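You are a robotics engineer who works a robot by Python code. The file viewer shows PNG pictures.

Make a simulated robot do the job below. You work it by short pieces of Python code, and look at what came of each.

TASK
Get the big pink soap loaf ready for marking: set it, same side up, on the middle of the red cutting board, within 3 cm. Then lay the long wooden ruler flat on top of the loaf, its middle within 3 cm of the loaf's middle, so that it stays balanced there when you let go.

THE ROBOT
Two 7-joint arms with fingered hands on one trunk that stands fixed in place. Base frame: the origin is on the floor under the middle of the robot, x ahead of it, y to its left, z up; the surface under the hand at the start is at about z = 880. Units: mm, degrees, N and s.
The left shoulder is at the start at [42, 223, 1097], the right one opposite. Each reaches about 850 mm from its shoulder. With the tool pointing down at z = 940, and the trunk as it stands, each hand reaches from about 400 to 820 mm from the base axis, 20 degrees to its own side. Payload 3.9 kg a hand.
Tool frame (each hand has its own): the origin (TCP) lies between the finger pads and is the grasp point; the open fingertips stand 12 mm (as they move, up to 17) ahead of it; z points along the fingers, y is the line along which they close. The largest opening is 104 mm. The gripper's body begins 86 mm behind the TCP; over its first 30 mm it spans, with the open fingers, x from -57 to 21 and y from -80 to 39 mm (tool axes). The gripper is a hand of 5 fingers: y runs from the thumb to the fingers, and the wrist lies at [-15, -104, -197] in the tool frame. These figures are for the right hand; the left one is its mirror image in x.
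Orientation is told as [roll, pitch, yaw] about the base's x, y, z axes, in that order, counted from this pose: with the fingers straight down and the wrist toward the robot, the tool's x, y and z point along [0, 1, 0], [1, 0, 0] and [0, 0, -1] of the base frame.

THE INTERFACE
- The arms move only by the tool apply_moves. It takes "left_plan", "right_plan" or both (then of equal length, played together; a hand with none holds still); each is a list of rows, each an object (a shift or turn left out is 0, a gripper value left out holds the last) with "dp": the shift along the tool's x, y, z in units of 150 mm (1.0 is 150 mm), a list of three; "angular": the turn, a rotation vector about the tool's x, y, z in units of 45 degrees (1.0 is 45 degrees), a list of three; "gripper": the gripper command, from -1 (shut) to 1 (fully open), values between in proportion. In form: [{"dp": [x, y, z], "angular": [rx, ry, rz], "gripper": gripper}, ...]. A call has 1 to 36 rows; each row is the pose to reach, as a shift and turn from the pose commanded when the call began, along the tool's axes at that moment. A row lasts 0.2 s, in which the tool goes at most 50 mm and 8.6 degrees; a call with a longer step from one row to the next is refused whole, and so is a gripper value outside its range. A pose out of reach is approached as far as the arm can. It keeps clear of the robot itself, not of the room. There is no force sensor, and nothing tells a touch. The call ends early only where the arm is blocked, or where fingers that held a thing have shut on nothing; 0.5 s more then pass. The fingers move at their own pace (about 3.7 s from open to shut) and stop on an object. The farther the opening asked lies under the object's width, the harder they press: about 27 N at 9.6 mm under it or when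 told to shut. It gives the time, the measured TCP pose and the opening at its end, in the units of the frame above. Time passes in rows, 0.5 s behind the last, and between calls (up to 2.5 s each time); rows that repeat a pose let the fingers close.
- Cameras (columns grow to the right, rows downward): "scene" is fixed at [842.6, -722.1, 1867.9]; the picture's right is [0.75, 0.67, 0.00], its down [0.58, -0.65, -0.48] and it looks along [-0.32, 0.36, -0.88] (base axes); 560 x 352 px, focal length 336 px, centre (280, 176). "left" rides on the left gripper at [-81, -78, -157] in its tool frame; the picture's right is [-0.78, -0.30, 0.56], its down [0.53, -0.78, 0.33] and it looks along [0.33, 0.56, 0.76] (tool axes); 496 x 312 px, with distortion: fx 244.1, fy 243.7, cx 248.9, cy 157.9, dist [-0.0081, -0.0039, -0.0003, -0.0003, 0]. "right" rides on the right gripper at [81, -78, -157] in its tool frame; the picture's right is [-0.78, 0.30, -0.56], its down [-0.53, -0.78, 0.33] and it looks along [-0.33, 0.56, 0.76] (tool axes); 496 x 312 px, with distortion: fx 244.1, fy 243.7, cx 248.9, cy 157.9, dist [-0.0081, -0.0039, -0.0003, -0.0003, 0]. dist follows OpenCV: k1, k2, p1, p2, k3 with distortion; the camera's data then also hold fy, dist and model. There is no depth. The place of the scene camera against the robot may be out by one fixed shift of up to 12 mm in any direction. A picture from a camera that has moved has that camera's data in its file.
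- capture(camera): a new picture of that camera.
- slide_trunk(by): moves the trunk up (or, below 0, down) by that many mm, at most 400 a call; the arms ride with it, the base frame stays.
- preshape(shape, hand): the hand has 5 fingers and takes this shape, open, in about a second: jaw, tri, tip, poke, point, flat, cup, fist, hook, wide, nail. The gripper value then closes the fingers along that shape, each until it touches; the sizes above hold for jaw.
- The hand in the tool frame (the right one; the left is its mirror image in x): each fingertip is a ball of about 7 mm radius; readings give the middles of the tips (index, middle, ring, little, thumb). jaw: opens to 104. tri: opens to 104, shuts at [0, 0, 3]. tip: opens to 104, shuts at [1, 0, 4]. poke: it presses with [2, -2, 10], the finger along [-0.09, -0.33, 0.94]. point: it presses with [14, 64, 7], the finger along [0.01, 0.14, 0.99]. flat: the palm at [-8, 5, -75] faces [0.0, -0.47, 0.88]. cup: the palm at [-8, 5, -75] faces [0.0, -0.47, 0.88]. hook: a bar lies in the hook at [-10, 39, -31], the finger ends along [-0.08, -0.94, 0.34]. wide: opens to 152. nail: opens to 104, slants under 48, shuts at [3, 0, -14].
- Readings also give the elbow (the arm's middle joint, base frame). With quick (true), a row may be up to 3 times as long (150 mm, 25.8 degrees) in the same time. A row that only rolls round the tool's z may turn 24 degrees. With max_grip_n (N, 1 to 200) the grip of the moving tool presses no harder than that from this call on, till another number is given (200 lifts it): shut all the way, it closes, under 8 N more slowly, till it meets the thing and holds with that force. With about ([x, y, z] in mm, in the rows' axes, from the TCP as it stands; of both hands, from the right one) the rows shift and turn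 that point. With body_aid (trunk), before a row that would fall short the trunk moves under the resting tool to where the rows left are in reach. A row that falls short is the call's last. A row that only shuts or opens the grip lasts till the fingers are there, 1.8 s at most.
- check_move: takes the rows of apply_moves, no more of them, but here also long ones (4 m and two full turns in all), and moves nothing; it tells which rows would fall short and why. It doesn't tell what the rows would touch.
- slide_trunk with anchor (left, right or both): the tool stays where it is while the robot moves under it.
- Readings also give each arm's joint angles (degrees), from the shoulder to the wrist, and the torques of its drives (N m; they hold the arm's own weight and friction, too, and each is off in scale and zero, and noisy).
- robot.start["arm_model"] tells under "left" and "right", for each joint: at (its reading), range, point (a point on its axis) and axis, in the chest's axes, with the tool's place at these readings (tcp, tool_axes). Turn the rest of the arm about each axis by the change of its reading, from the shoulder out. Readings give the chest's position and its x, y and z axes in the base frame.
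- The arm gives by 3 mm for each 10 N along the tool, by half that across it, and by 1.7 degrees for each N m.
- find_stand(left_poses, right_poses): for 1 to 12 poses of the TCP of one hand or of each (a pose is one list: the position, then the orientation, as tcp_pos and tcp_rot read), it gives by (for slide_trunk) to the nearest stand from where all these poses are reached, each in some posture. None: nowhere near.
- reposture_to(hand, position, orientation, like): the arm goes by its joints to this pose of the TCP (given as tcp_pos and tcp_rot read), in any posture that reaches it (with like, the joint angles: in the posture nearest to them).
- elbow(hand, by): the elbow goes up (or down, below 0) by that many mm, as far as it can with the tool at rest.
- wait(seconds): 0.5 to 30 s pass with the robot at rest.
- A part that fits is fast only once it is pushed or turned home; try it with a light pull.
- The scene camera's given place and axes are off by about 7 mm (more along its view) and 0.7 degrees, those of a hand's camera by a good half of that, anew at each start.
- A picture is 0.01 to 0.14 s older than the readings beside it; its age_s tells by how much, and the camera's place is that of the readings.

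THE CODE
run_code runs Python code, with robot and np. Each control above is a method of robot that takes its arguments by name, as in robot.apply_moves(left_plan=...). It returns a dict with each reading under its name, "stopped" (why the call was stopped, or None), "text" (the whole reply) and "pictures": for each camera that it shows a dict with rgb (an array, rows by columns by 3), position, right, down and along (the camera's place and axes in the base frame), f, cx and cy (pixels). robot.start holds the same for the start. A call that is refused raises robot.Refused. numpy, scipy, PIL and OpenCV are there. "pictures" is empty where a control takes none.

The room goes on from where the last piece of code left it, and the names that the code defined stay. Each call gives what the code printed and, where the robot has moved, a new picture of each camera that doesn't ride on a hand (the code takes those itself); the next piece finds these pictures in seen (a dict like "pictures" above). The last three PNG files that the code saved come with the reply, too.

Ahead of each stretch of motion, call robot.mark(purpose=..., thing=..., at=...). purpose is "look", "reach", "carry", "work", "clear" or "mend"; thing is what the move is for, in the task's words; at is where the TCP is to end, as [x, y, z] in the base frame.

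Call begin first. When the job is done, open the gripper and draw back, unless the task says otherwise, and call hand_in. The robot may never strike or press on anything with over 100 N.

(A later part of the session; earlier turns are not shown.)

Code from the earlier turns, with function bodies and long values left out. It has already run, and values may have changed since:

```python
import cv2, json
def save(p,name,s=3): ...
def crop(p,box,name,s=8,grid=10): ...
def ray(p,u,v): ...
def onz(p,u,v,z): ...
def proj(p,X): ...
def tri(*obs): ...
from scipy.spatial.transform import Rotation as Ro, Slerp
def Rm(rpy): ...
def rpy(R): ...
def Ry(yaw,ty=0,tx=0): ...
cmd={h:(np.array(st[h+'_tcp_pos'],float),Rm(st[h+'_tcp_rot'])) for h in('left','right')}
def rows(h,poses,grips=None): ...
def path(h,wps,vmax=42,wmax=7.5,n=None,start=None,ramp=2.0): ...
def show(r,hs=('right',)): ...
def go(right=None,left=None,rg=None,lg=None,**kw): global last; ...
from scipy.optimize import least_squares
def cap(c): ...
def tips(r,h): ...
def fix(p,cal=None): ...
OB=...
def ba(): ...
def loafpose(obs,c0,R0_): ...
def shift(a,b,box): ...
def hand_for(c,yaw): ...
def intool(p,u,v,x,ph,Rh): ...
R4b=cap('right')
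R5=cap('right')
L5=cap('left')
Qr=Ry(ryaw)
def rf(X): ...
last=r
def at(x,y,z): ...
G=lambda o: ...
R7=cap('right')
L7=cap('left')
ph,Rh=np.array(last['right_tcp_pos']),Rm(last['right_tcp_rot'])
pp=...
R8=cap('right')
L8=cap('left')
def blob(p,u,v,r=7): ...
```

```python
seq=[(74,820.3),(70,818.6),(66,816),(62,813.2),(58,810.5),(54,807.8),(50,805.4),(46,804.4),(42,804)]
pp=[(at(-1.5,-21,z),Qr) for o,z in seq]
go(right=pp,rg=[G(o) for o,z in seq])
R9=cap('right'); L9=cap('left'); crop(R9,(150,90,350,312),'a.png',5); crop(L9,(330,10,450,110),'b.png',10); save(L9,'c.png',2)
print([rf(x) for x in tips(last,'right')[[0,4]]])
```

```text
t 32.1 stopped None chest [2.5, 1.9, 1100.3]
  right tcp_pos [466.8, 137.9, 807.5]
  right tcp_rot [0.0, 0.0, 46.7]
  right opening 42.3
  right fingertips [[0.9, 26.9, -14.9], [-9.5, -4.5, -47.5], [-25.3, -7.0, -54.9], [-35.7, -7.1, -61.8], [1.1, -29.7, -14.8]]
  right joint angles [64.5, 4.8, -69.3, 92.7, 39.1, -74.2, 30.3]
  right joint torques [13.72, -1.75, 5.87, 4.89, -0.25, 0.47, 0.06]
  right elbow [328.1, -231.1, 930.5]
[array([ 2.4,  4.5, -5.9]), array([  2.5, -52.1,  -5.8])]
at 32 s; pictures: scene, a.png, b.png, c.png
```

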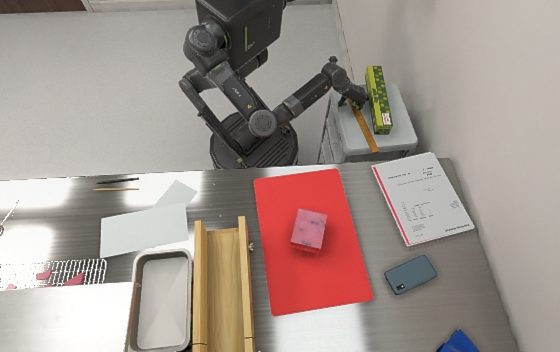

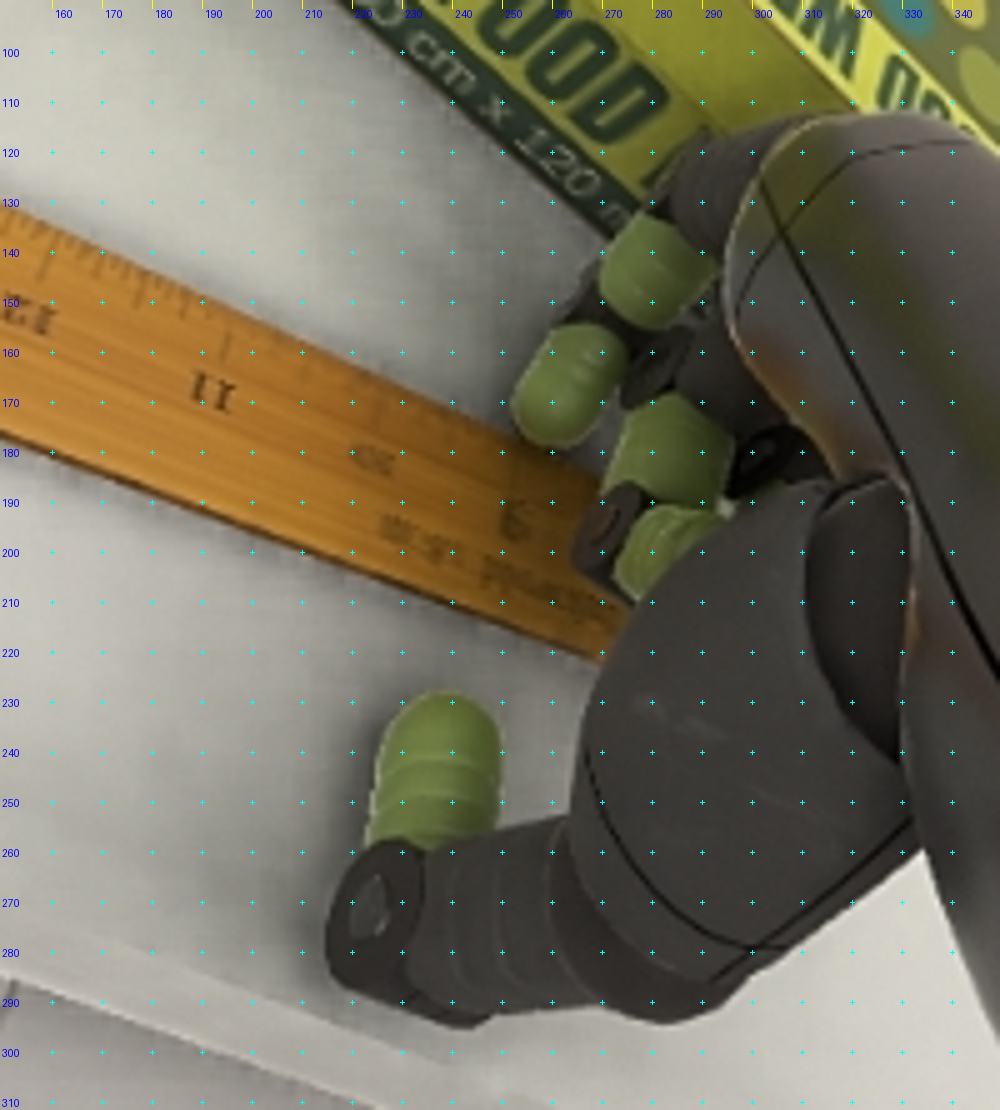

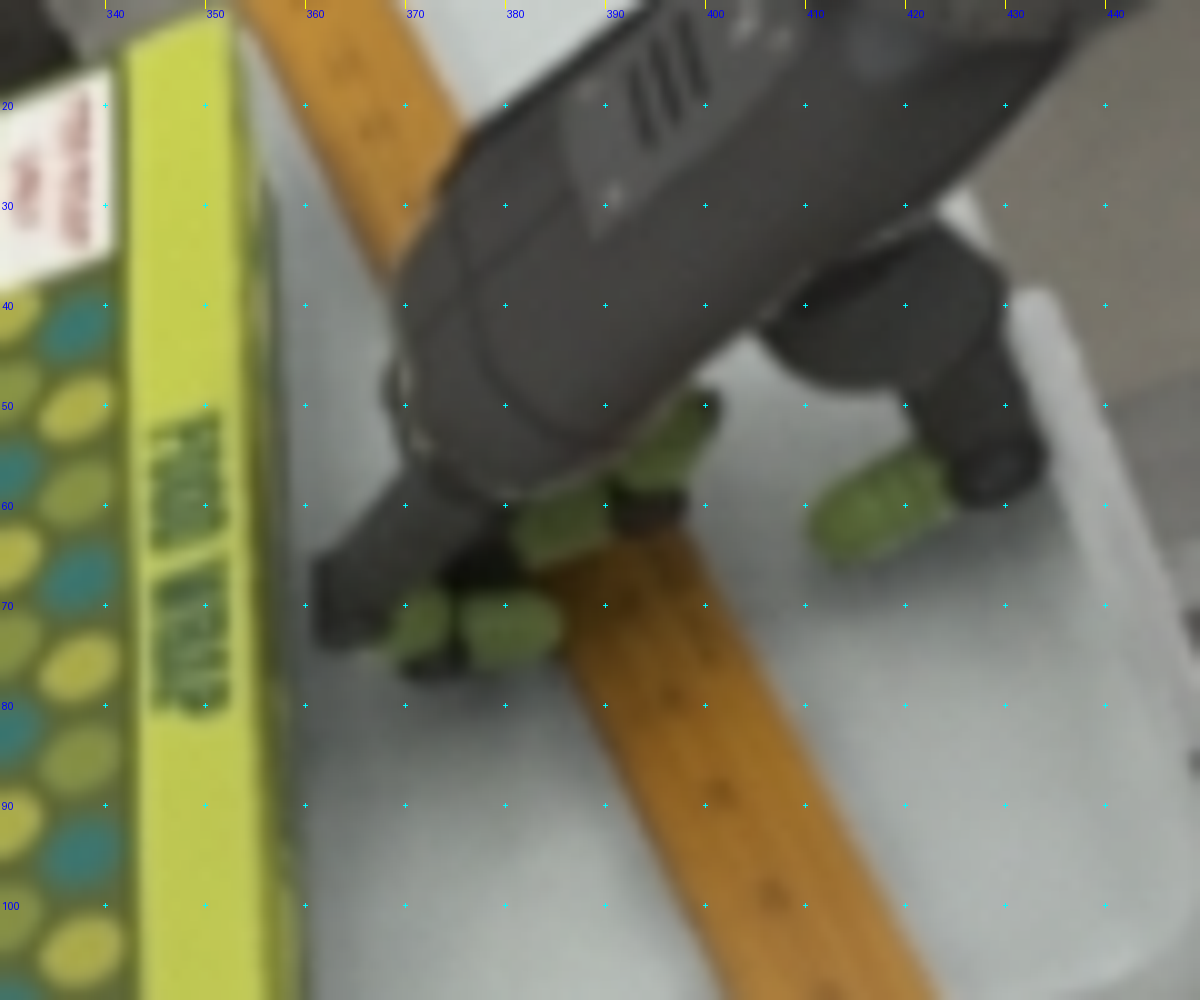

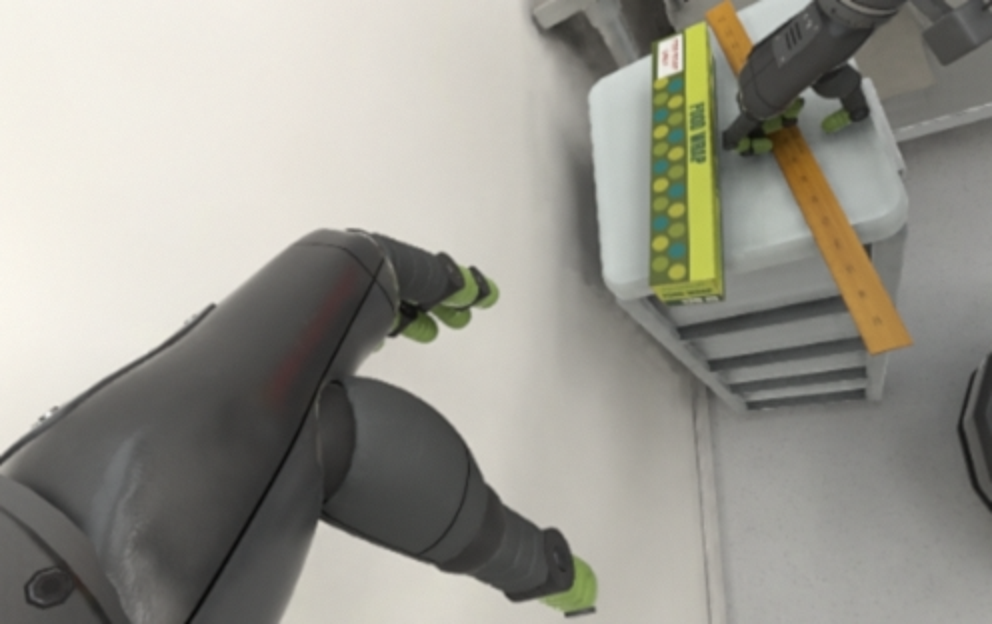

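```python
A=np.array([rf(onz(fix(R9),*blob(R9,u,v,8),815.3)) for u,v in[(252,193.7),(224,181.7),(192,168),(155.5,152.5)]]); print(A)
E=np.array([rf(onz(fix(R9),u,v,815.3)) for u,v in[(150,130),(200,152.7),(240,171.5),(150,175),(200,194.3),(260,217)]]); print(E)
print([np.degrees(np.arctan2(*(a-b)[1::-1])) for a,b in[(A[3],A[0]),(E[0],E[2]),(E[3],E[5])]])
print([rf(onz(fix(L9),u,v,815.3)) for u,v in[(435,176.5),(456,171.7),(352.7,6),(363.5,0)]])
print('tcp',rf(last['right_tcp_pos']))
ph,Rh=np.array(last['right_tcp_pos']),Rm(last['right_tcp_rot'])
print(intool(L9,365,70,3,ph,Rh),intool(L9,381.5,72.5,1,ph,Rh))
print('box shift',shift(L5,L9,(322,60,358,150)))
crop(R9,(205,140,295,260),'a.png',9)
```

```text
[[  0.6 -15.3   1.2]
 [ 25.3 -19.    1.2]
 [ 50.5 -23.    1.2]
 [ 75.8 -27.3   1.2]]
[[ 86.  -15.8   1.2]
 [ 50.5  -9.6   1.2]
 [ 16.5  -4.2   1.2]
 [ 70.9 -42.    1.2]
 [ 37.3 -36.5   1.2]
 [-12.4 -28.1   1.2]]
[np.float64(-9.082281958170393), np.float64(-9.47719451956116), np.float64(-9.455697959590074)]
[array([228.3, -40.2,   1.2]), array([224.7, -67.9,   1.2]), array([-222.5,   32.8,    1.2]), array([-225.1,    7.5,    1.2])]
tcp [  1.4 -22.4   9. ]
[  3.   51.5 -41. ] [  1.   25.1 -13.7]
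box shift [-0.3400000035762787, 0.11999999731779099]
at 32 s; pictures: a.png
```

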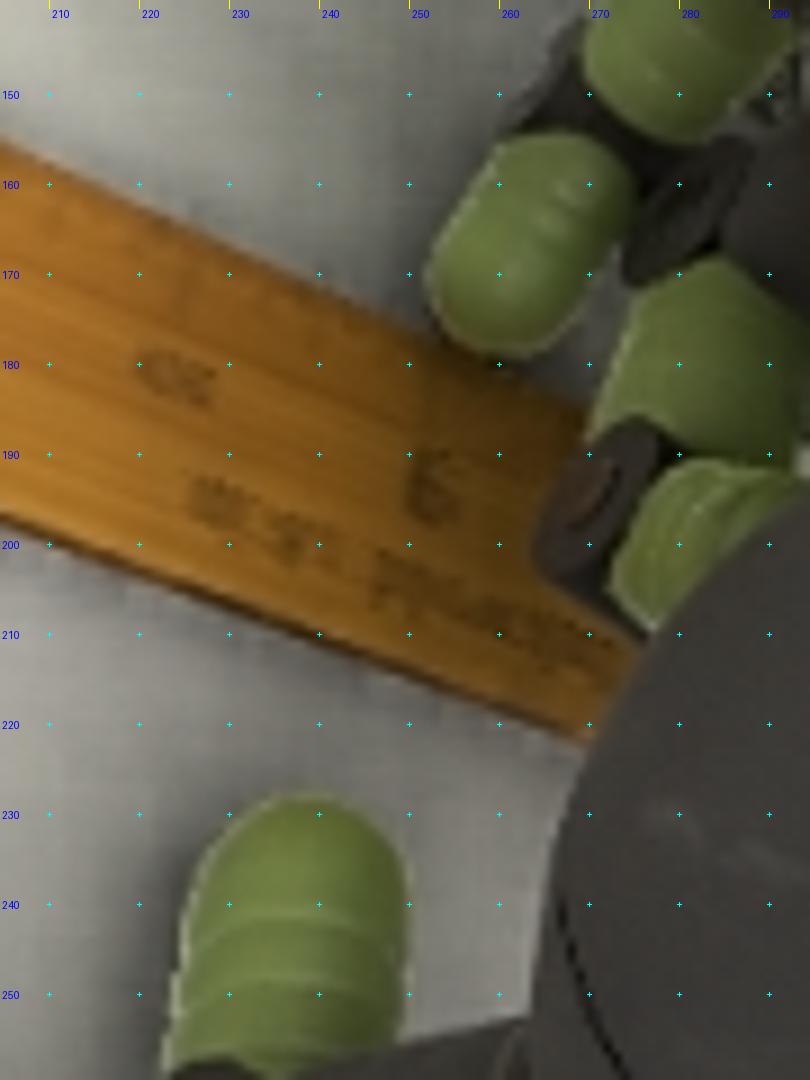

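```python
pp=[(at(-1.8,-20,806),Ry(50.5)),(at(-2.2,-19,806.3),Ry(55)),(at(-2.5,-18.5,805),Ry(58)),(at(-2.5,-18.5,805),Ry(58))]
go(right=pp,rg=[None,None,None,-1],max_grip_n=5)
R10=cap('right'); L10=cap('left'); crop(R10,(150,90,350,312),'a.png',5); crop(L10,(330,10,450,110),'b.png',10)
print([rf(x) for x in tips(last,'right')[[0,4]]])
```

```text
t 34.9 stopped None chest [2.7, 1.9, 1100.3]
  right tcp_pos [469.7, 137.9, 804.3]
  right tcp_rot [0.1, -0.1, 58.2]
  right opening 22.9
  right fingertips [[2.7, 17.9, -13.0], [-8.8, -4.6, -53.5], [-24.7, -7.6, -59.8], [-36.4, -8.0, -65.3], [2.2, -21.2, -13.9]]
  right joint angles [65.6, 6.0, -68.7, 89.6, 48.4, -69.1, 15.9]
  right joint torques [14.75, -2.58, 6.18, 4.81, -0.05, 0.54, 0.08]
  right elbow [325.7, -240.2, 933.6]
[array([ 5.5, -3.4, -0.8]), array([ -2.8, -41.6,  -1.7])]
at 35 s; pictures: scene, a.png, b.png
```

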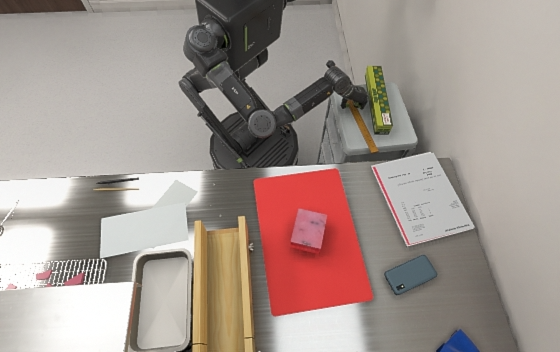

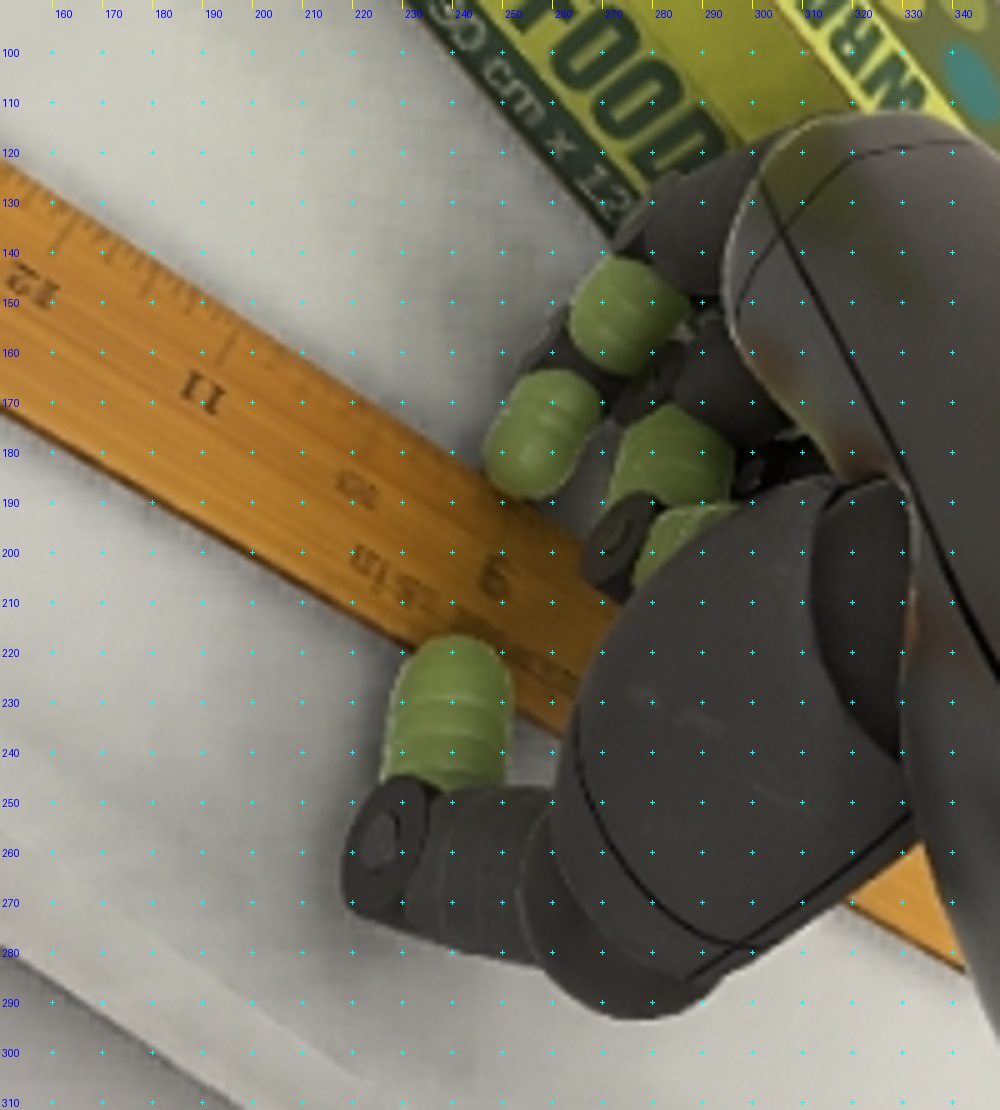

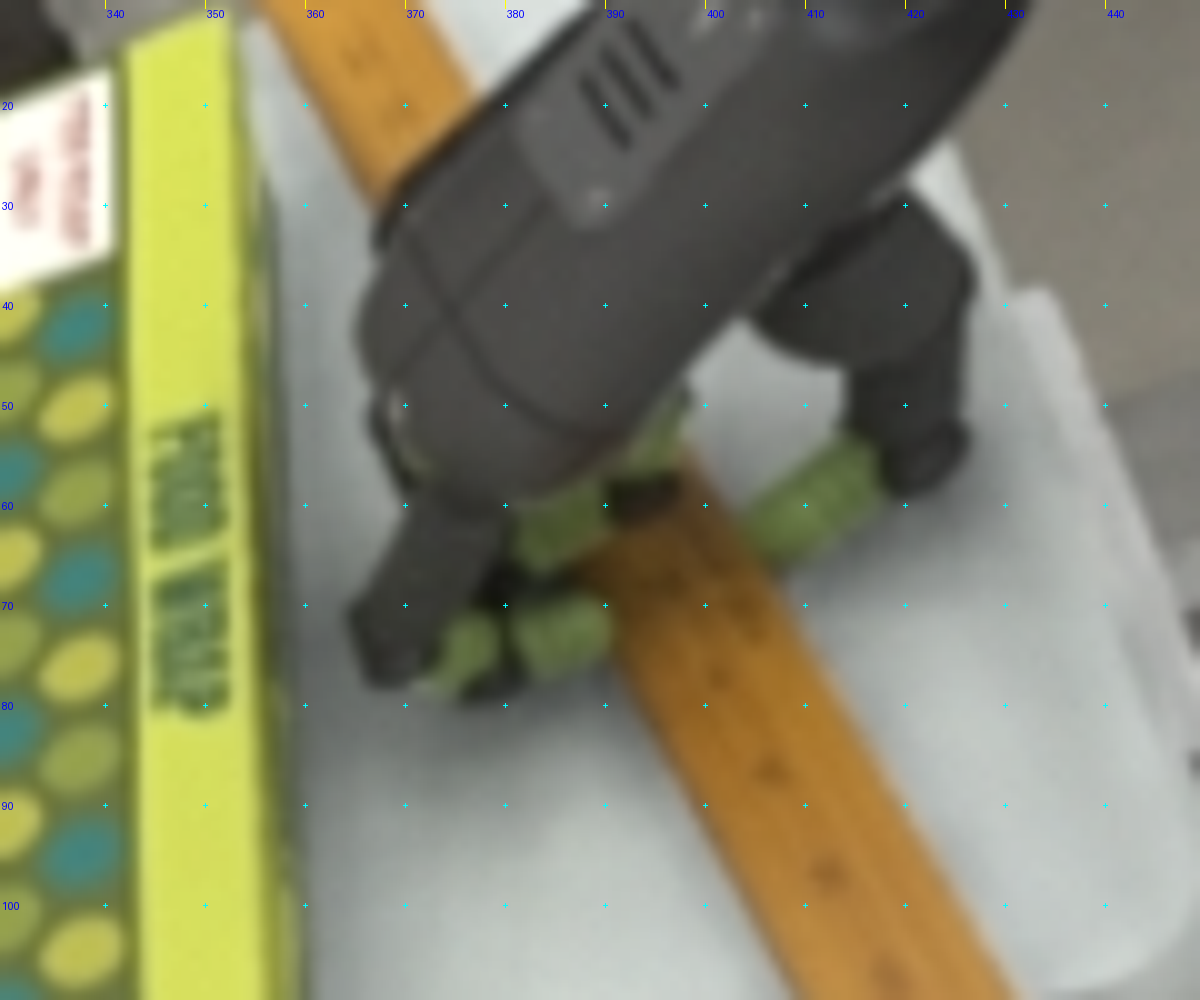

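```python
robot.mark(purpose='carry',thing='long wooden ruler',at=[686,-419,934])
p0,Q0=cmd['right']
pp=[(p0+[0,0,dz],Q0) for dz in (4,11,19,27)]
go(right=pp)
R11=cap('right'); L11=cap('left'); save(R11,'a.png'); crop(L11,(310,0,490,200),'b.png',6)
```

```text
t 36.1 stopped None chest [3.1, 2.2, 1100.3]
  right tcp_pos [470.7, 139.3, 830.4]
  right tcp_rot [0.0, -0.1, 58.1]
  right opening 22.1
  right fingertips [[2.7, 17.9, -13.0], [-8.9, -3.1, -57.1], [-25.3, -6.5, -64.7], [-36.7, -5.9, -69.1], [2.2, -21.2, -13.9]]
  right joint angles [67.8, 5.6, -67.1, 90.6, 50.1, -71.9, 16.5]
  right joint torques [15.42, -2.54, 6.88, 4.92, -0.02, 0.64, 0.04]
  right elbow [333.4, -238.3, 946.6]
at 36 s; pictures: scene, a.png, b.png
```

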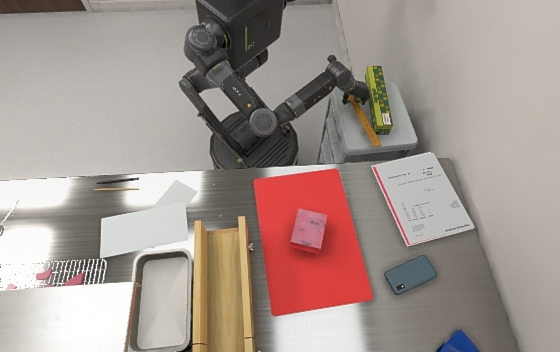

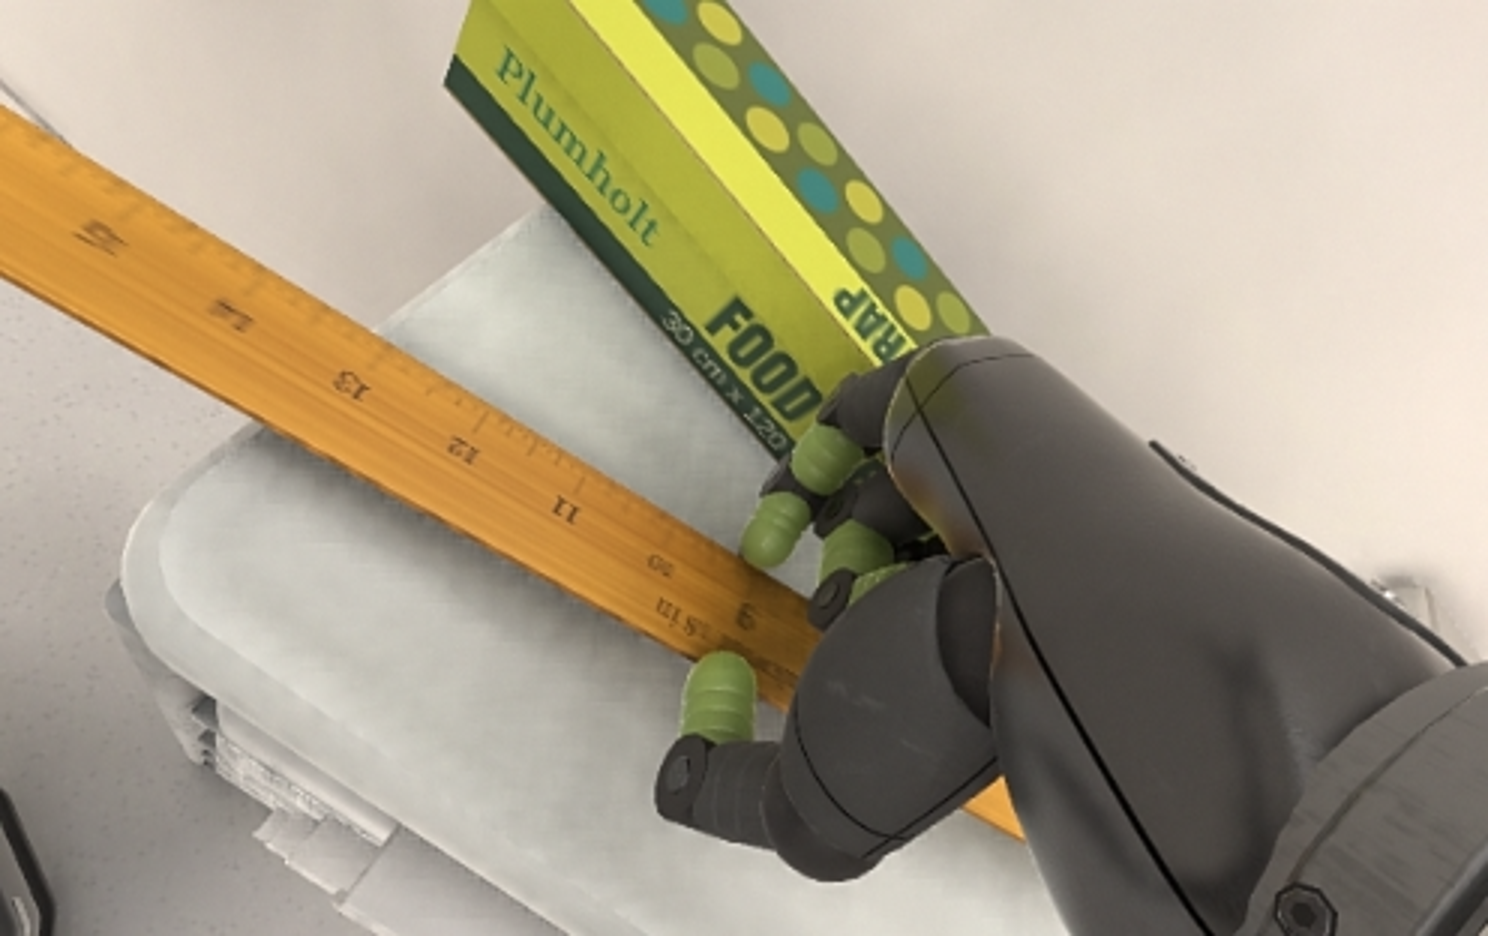

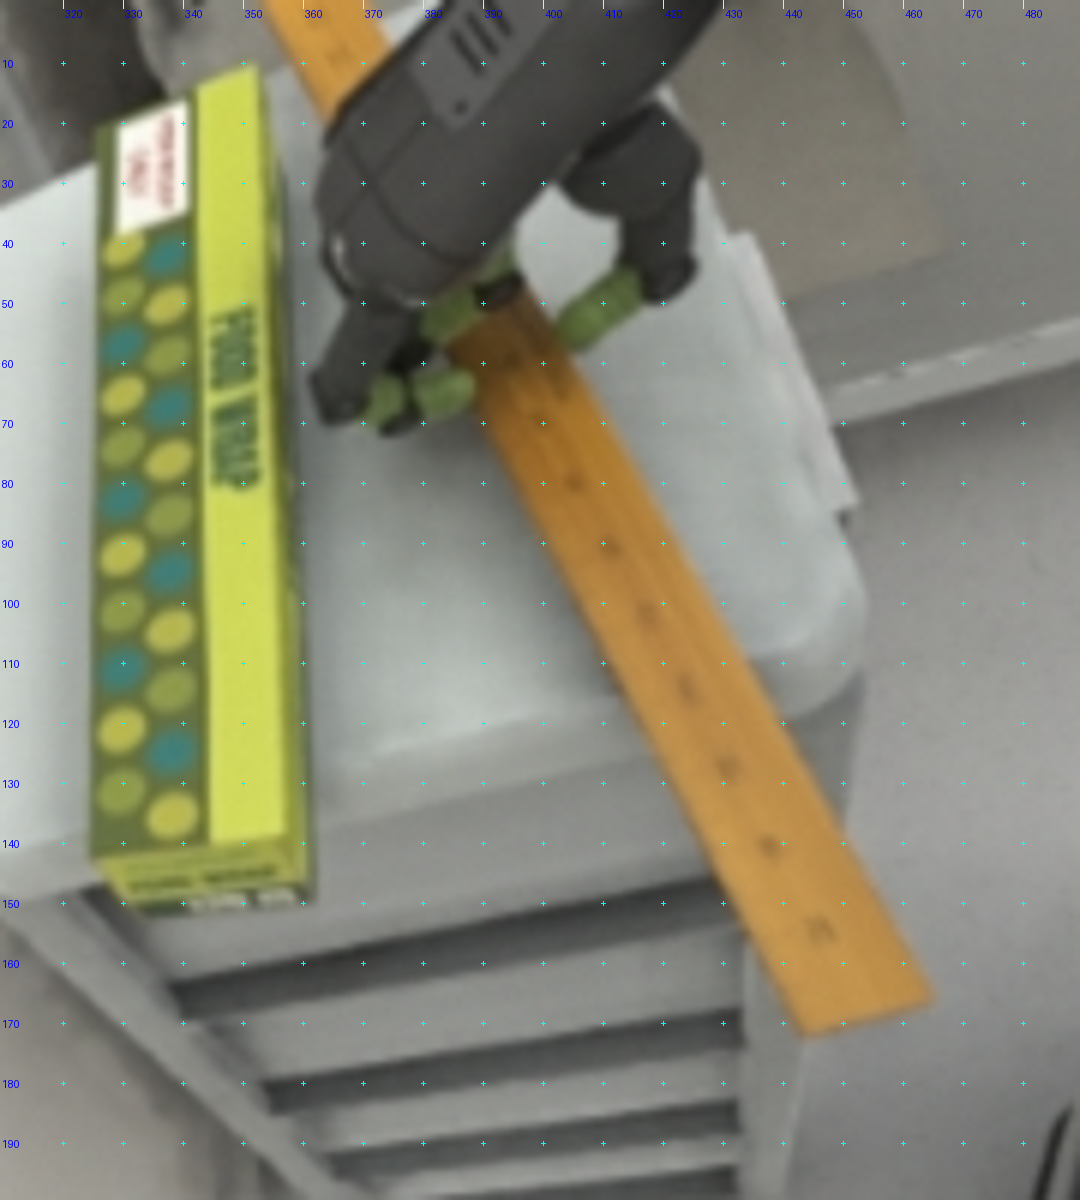

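```python
R11b=cap('right'); S11=cap('scene')
print('creep',shift(R10,R11,(20,65,130,140)),shift(R11,R11b,(20,65,130,140)),shift(R10,R11b,(180,160,230,195)))
ph,Rh=np.array(last['right_tcp_pos']),Rm(last['right_tcp_rot'])
obs=[(R11b,n,*blob(R11b,u,v,9)) for n,u,v in[(10,220,188),(11,188.5,169.5),(12,154,150),(13,116.5,128),(14,76,105),(15,33,79)]]+[(R11b,9,248.3,205)]
def res(x):
    Q=Ro.from_rotvec([0,x[3],x[4]],degrees=True).as_matrix()
    f=lambda X: ph+Rh@(x[:3]+Q@np.array(X))
    o=[proj(fix(p),f([(n-9)*25.4,0.5,0]))-[u,v] for p,n,u,v in obs]
    o+=[0.5*(proj(fix(L11),f([228.6,14.3,0]))-[443.3,172.5]),0.5*(proj(fix(L11),f([228.6,-14.3,0]))-[465.5,166])]
    return np.concatenate(o)
s=least_squares(res,[0,0,-11,0,0]); print('ruler in tool',s.x,s.fun); rin=s.x
crop(S11,(280,200,340,260),'a.png',14)
Qp=Ry(28.5)
place=np.array([686.5,-421,944.8])-Qp@rin[:3]; print(place)
p0,Q0=cmd['right']
pp=path('right',[(p0+[0,-6,45],Ry(57)),(p0+[15,-55,115],Ry(54)),([570,-150,985],Ry(43)),(place+[-14,35,40],Ry(30)),(place+[0,0,16],Qp)],vmax=34,wmax=4,ramp=4)
for p,R in pp: print(p,rpy(R)[2].round(),p+R@[229,0,-11],p+R@[-229,0,-11])
print(robot.check_move(right_plan=rows('right',pp+[(place,Qp),(place+[0,0,60],Qp)]))['text'])
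```

```text
creep [0.009999999776482582, 7.0] [-0.009999999776482582, -0.009999999776482582] [-1.7000000476837158, 0.8600000143051147]
ruler in tool [ -0.4  -4.1 -12.   -3.6   1. ] [ 0.  -0.2  0.   0.2 -0.   0.2  0.1 -0.2 -0.3 -0.1  0.   0.2 -0.1 -0.1
 -0.3 -0.5 -0.3 -0.3]
[ 689.9 -418.7  932.8]
[472.3 138.  836.1] 58.0 [278.3 259.6 847.1] [666.4  16.4 847.1]
[472.3 137.1 848.4] 58.0 [278.7 259.5 859.4] [665.9  14.7 859.4]
[472.3 133.8 868.6] 57.0 [279.7 257.8 879.6] [664.9   9.9 879.6]
[473.5 125.5 895.9] 56.0 [282.7 252.2 906.9] [664.3  -1.1 906.9]
[478.7 109.1 923.7] 55.0 [290.1 239.  934.7] [667.2 -20.9 934.7]
[486.3  86.1 945.5] 54.0 [300.6 220.2 956.5] [672.  -47.9 956.5]
[495.8  56.8 956.5] 53.0 [313.9 195.8 967.5] [677.8 -82.2 967.5]
[505.9  26.7 964.8] 51.0 [327.5 170.3 975.8] [ 684.3 -116.9  975.8]
[516.2  -3.7 971.2] 50.0 [341.4 144.2 982.2] [ 691.1 -151.6  982.2]
[526.9 -34.3 976.3] 48.0 [355.7 117.7 987.3] [ 698.2 -186.3  987.3]
[537.9 -64.9 980.1] 47.0 [370.3  91.1 991.1] [ 705.4 -221.   991.1]
[549.1 -95.6 982.9] 46.0 [385.4  64.5 993.9] [ 712.8 -255.7  993.9]
[ 560.7 -126.2  984.6] 44.0 [401.1  38.  995.6] [ 720.3 -290.5  995.6]
[ 572.7 -156.7  985. ] 43.0 [417.5  11.7 996. ] [ 727.9 -325.1  996. ]
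[ 585.5 -186.9  984.8] 41.0 [435.1 -14.2 995.8] [ 735.8 -359.7  995.8]
[ 598.8 -216.8  984.2] 39.0 [453.7 -39.7 995.2] [ 744.  -394.   995.2]
[ 612.6 -246.6  983.4] 38.0 [472.9 -65.1 994.4] [ 752.4 -428.   994.4]
[ 626.7 -276.2  982.1] 36.0 [492.5 -90.6 993.1] [ 760.8 -461.8  993.1]
[ 640.7 -305.7  980.3] 34.0 [ 512.2 -116.2  991.3] [ 769.2 -495.3  991.3]
[ 654.5 -335.3  978. ] 32.0 [ 531.6 -142.2  989. ] [ 777.5 -528.5  989. ]
[ 668.  -365.1  975. ] 31.0 [ 550.3 -168.6  986. ] [ 785.6 -561.6  986. ]
[ 679.  -391.1  970.5] 30.0 [ 565.6 -192.1  981.5] [ 792.3 -590.1  981.5]
[ 685.3 -406.8  959.1] 29.0 [ 574.3 -206.5  970.1] [ 796.2 -607.1  970.1]
[ 688.7 -415.7  951.3] 29.0 [ 579.  -214.6  962.3] [ 798.4 -616.7  962.3]
[ 689.9 -418.7  948.8] 28.0 [ 580.6 -217.4  959.8] [ 799.2 -619.9  959.8]
every row is in reach
right fingertips at the last pose, as now bent (base frame): [[704.0, -406.0, 1007.0], [691.0, -427.0, 1051.0], [696.0, -442.0, 1058.0], [701.0, -452.0, 1063.0], [670.0, -426.0, 1008.0]]
at 36 s; pictures: scene, a.png
```

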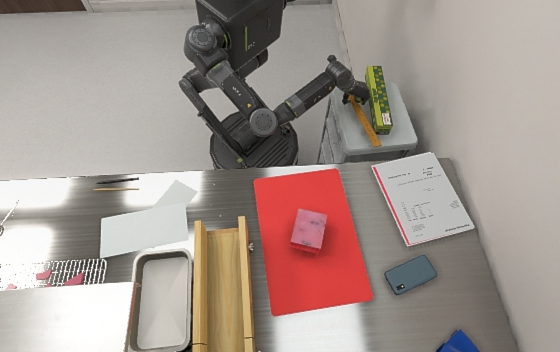

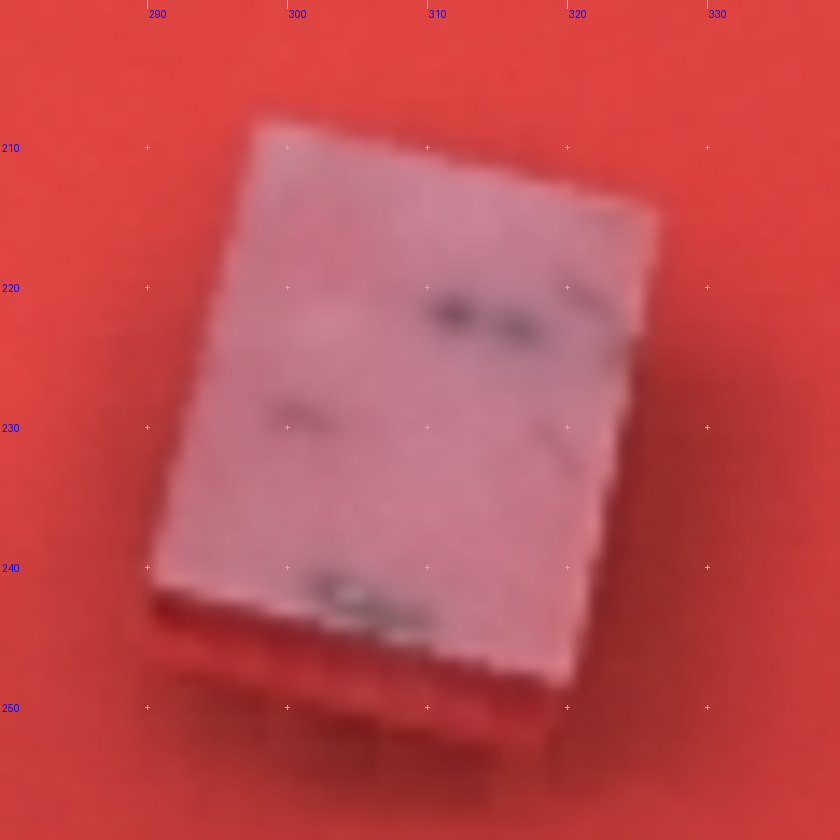

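```python
LC=np.array([onz(fix(S11),u,v,941) for u,v in[(297.6,207.7),(326.7,214),(320.3,248.7),(290,241.2)]]); print('loaf',LC.mean(0))
robot.mark(purpose='carry',thing='long wooden ruler',at=place.tolist())
go(right=pp)
R12=cap('right'); S12=cap('scene'); save(R12,'a.png'); crop(S12,(230,130,400,335),'b.png',5)
```

```text
loaf [ 685.6 -422.8  941. ]
t 41.4 stopped None chest [2.9, 0.7, 1100.3]
  right tcp_pos [689.7, -418.0, 948.0]
  right tcp_rot [0.1, 0.2, 28.7]
  right opening 22.1
  right fingertips [[2.7, 17.9, -13.0], [-8.9, -3.1, -57.1], [-25.3, -6.5, -64.7], [-36.7, -5.9, -69.1], [2.2, -21.2, -13.9]]
  right joint angles [90.7, 33.7, -41.0, 27.3, 70.9, -77.4, -42.7]
  right joint torques [18.44, 1.34, 2.99, 7.24, 0.55, 0.63, 0.08]
  right elbow [320.3, -393.3, 1082.8]
at 41 s; pictures: scene, a.png, b.png
```

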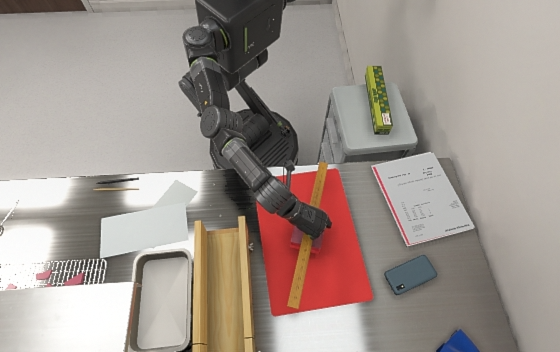

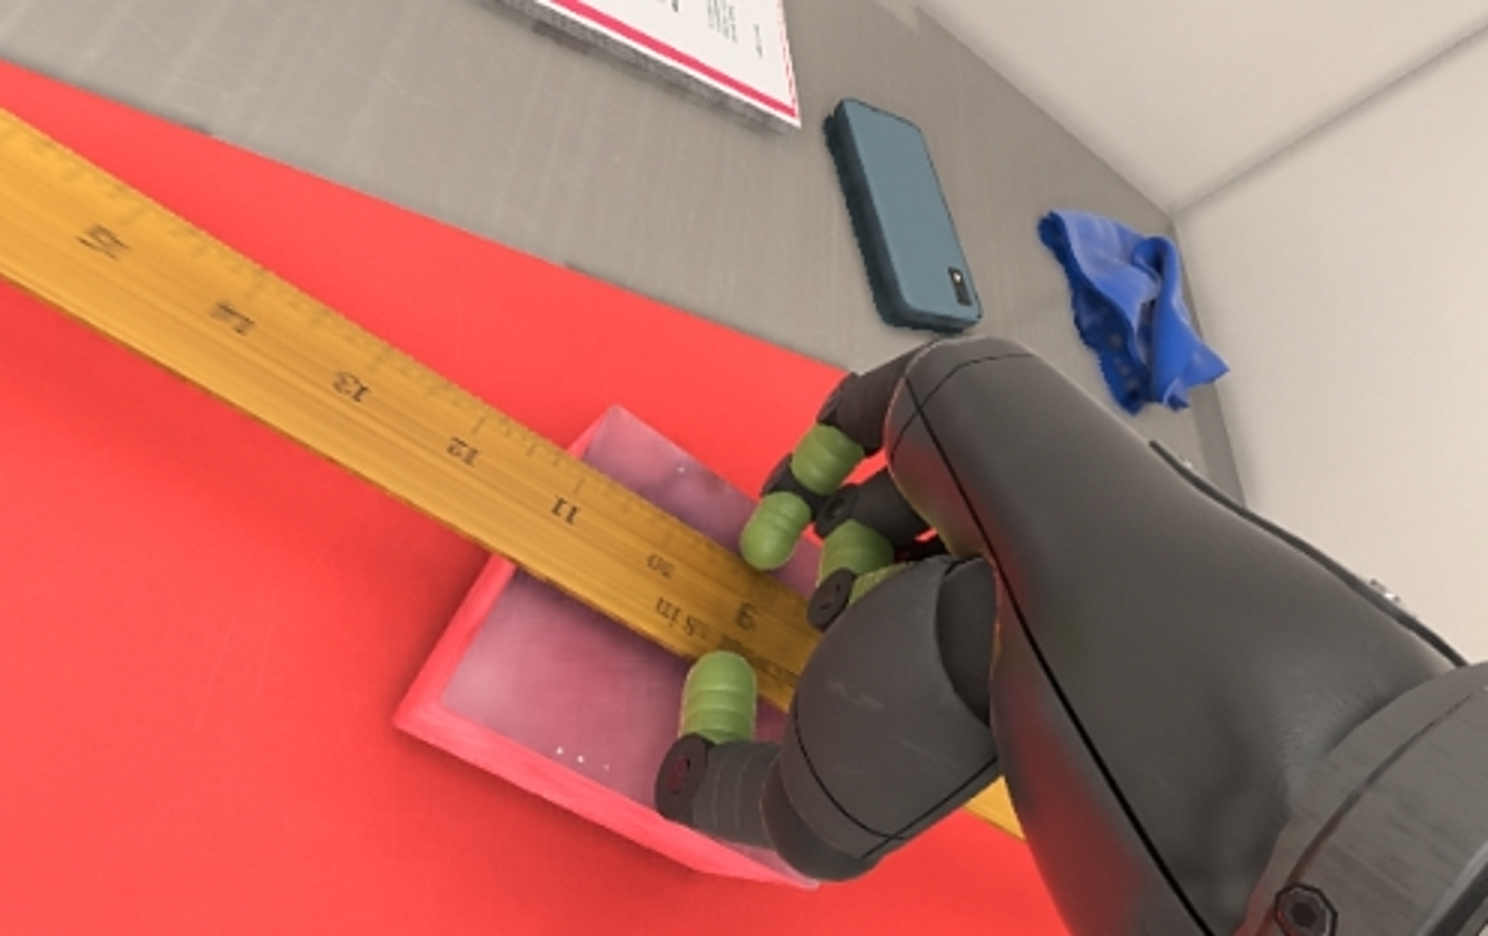

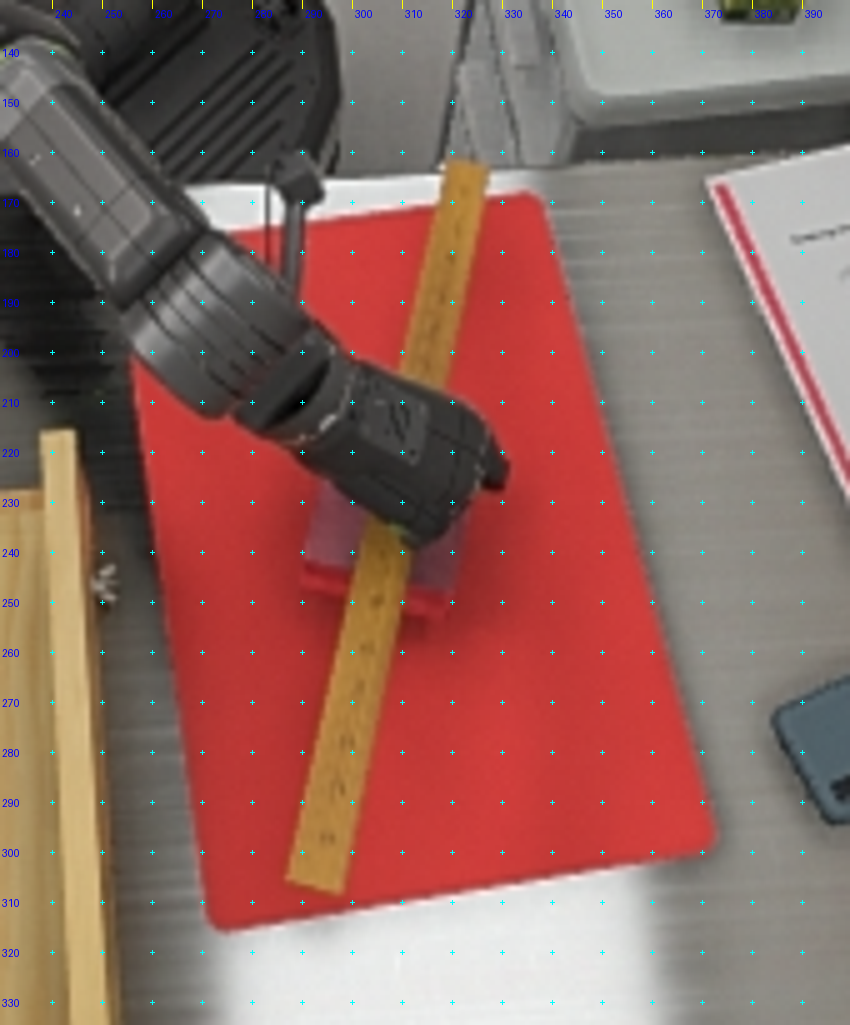

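```python
c5,Q5=loafpose([(R12,'l0',146,235.5),(R12,'l1',204.5,134),(R12,'l0b',130.3,241.5),(R12,'l3',273,296),(R4b,'l0',163.3,225.7),(R4b,'l1',213.2,131.2),(R4b,'l3',306.5,295),(S11,'l0',297.6,207.7),(S11,'l1',326.7,214),(S11,'l2',320.3,248.7),(S11,'l3',290,241.2)],np.array([686,-419,941.]),Ry(28))
if abs(c5[2]-941)<3:
    zt=c5[2]-7.1+0.3
    end=np.array([689.3,-420,zt]); p0=cmd['right'][0]
    pp=[(p0+(end-p0)*f,Qp) for f in(0.3,0.65,0.9,1)]
    go(right=pp)
    R13=cap('right'); save(R13,'a.png')
    print('vs flat on cart',shift(R10,R13,(20,65,130,140)),shift(R10,R13,(180,160,230,195)))
```

```text
top centre [ 685.4 -421.7  940.7] rot [-0.7 -0.4  0.2] res [-0.3 -0.9 -0.3  0.1 -0.7 -1.  -0.5  0.4  0.9  1.1 -0.2  0.3  0.9 -0.2
  0.4 -0.1  0.2 -0.1  0.1 -0.6  0.1 -0.2]
t 42.4 stopped None chest [2.6, 0.7, 1100.3]
  right tcp_pos [688.3, -419.2, 935.4]
  right tcp_rot [-0.1, 0.1, 28.8]
  right opening 22.3
  right fingertips [[2.7, 17.9, -13.0], [-8.9, -3.1, -57.1], [-25.3, -6.5, -64.7], [-36.7, -5.9, -69.1], [2.2, -21.2, -13.9]]
  right joint angles [88.6, 34.3, -40.6, 28.9, 71.1, -76.4, -42.5]
  right joint torques [17.14, 1.96, 3.2, 5.61, 0.44, 0.51, -0.01]
  right elbow [318.7, -398.8, 1073.8]
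Traceback (most recent call last):
  File "code34", line 9, in <module>
    print('vs flat on cart',shift(R10,R13,(20,65,130,140)),shift(R10,R13,(180,160,230,195)))
                            ~~~~~^^^^^^^^^^^^^^^^^^^^^^^^^
  File "code14", line 6, in shift
    w=np.eye(2,3,dtype=np.float32); cv2.findTransformECC(A,Bq,w,cv2.MOTION_TRANSLATION); return np.round(w[:,2],2).tolist()
                                    ~~~~~~~~~~~~~~~~~~~~^^^^^^^^^^^^^^^^^^^^^^^^^^^^^^^
cv2.error: OpenCV(4.12.0) /io/opencv/modules/video/src/ecc.cpp:589: error: (-7:Iterations do not converge) The algorithm stopped before its convergence. The correlation is going to be minimized. Images may be uncorrelated or non-overlapped in function 'findTransformECC'
at 42 s; pictures: scene, a.png
```

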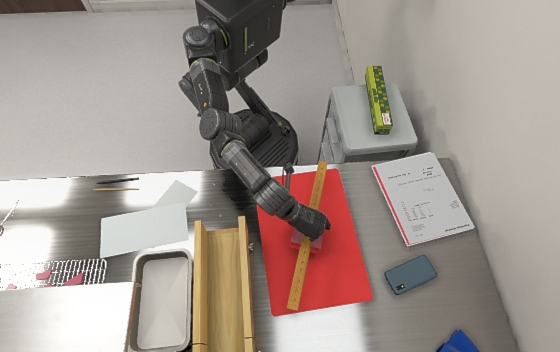

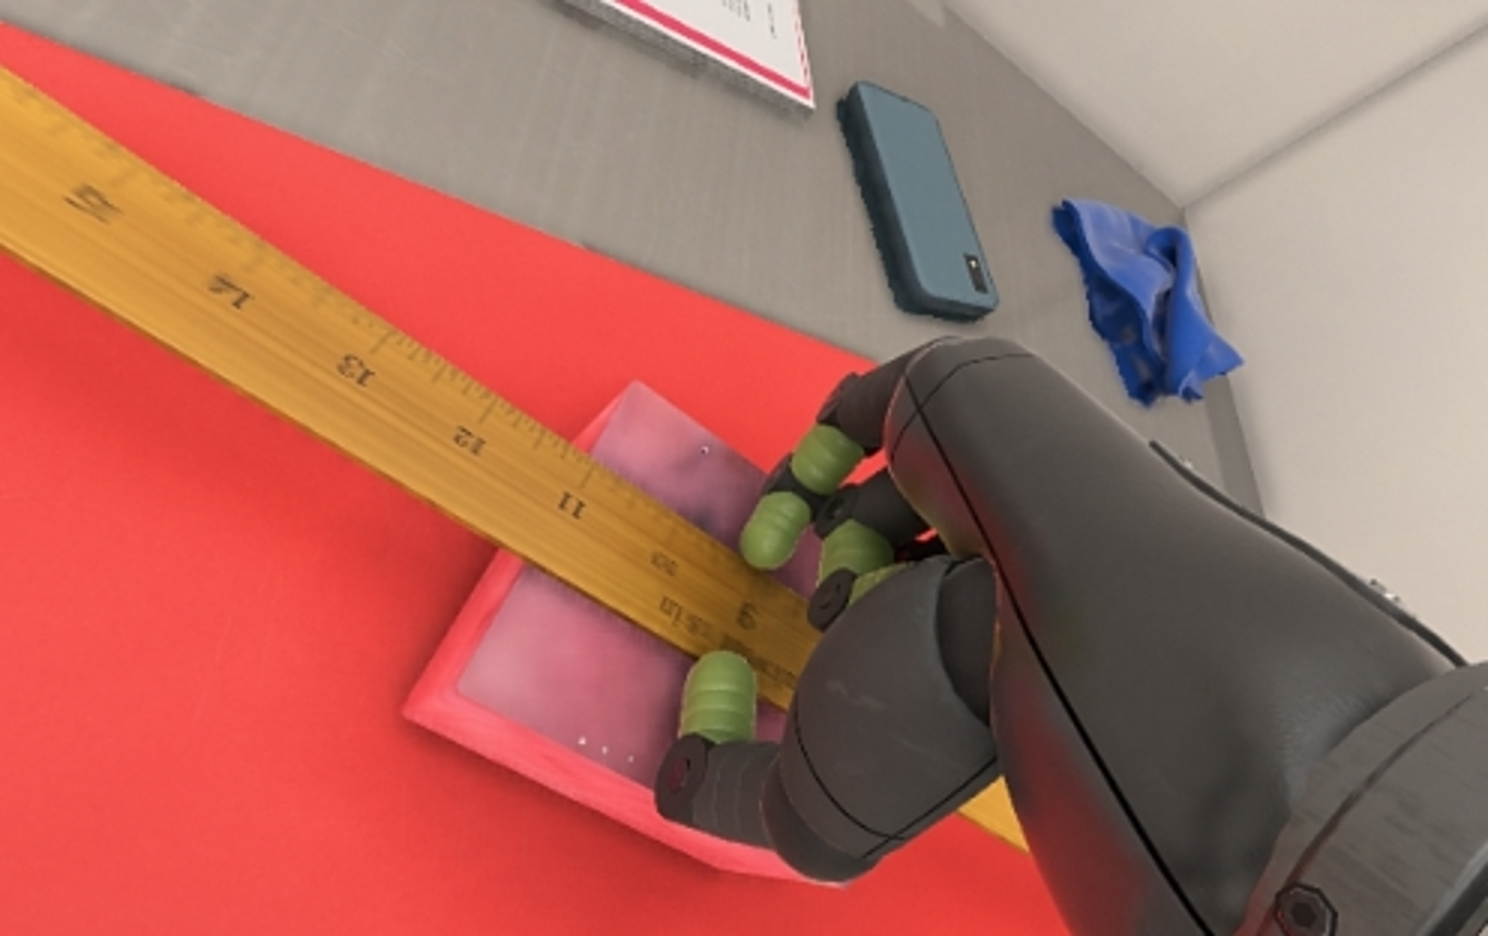

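```python
p0=cmd['right'][0]
robot.mark(purpose='clear',thing='long wooden ruler',at=[470,-440,1110])
go(right=[(p0,Qp)],rg=[G(46)])
R14=cap('right'); crop(R14,(120,90,350,312),'a.png',5)
```

```text
t 43.9 stopped None chest [2.7, 0.7, 1100.3]
  right tcp_pos [689.6, -419.4, 933.5]
  right tcp_rot [-0.1, 0.1, 28.8]
  right opening 45.3
  right fingertips [[0.8, 31.2, -13.9], [-9.2, -3.4, -48.8], [-24.7, -6.6, -57.1], [-36.9, -6.5, -64.6], [0.6, -30.5, -14.2]]
  right joint angles [88.6, 34.2, -40.6, 28.6, 71.0, -76.3, -42.7]
  right joint torques [18.24, 1.33, 3.23, 6.61, 0.59, 0.52, 0.06]
  right elbow [320.6, -395.2, 1071.4]
at 44 s; pictures: scene, a.png
```

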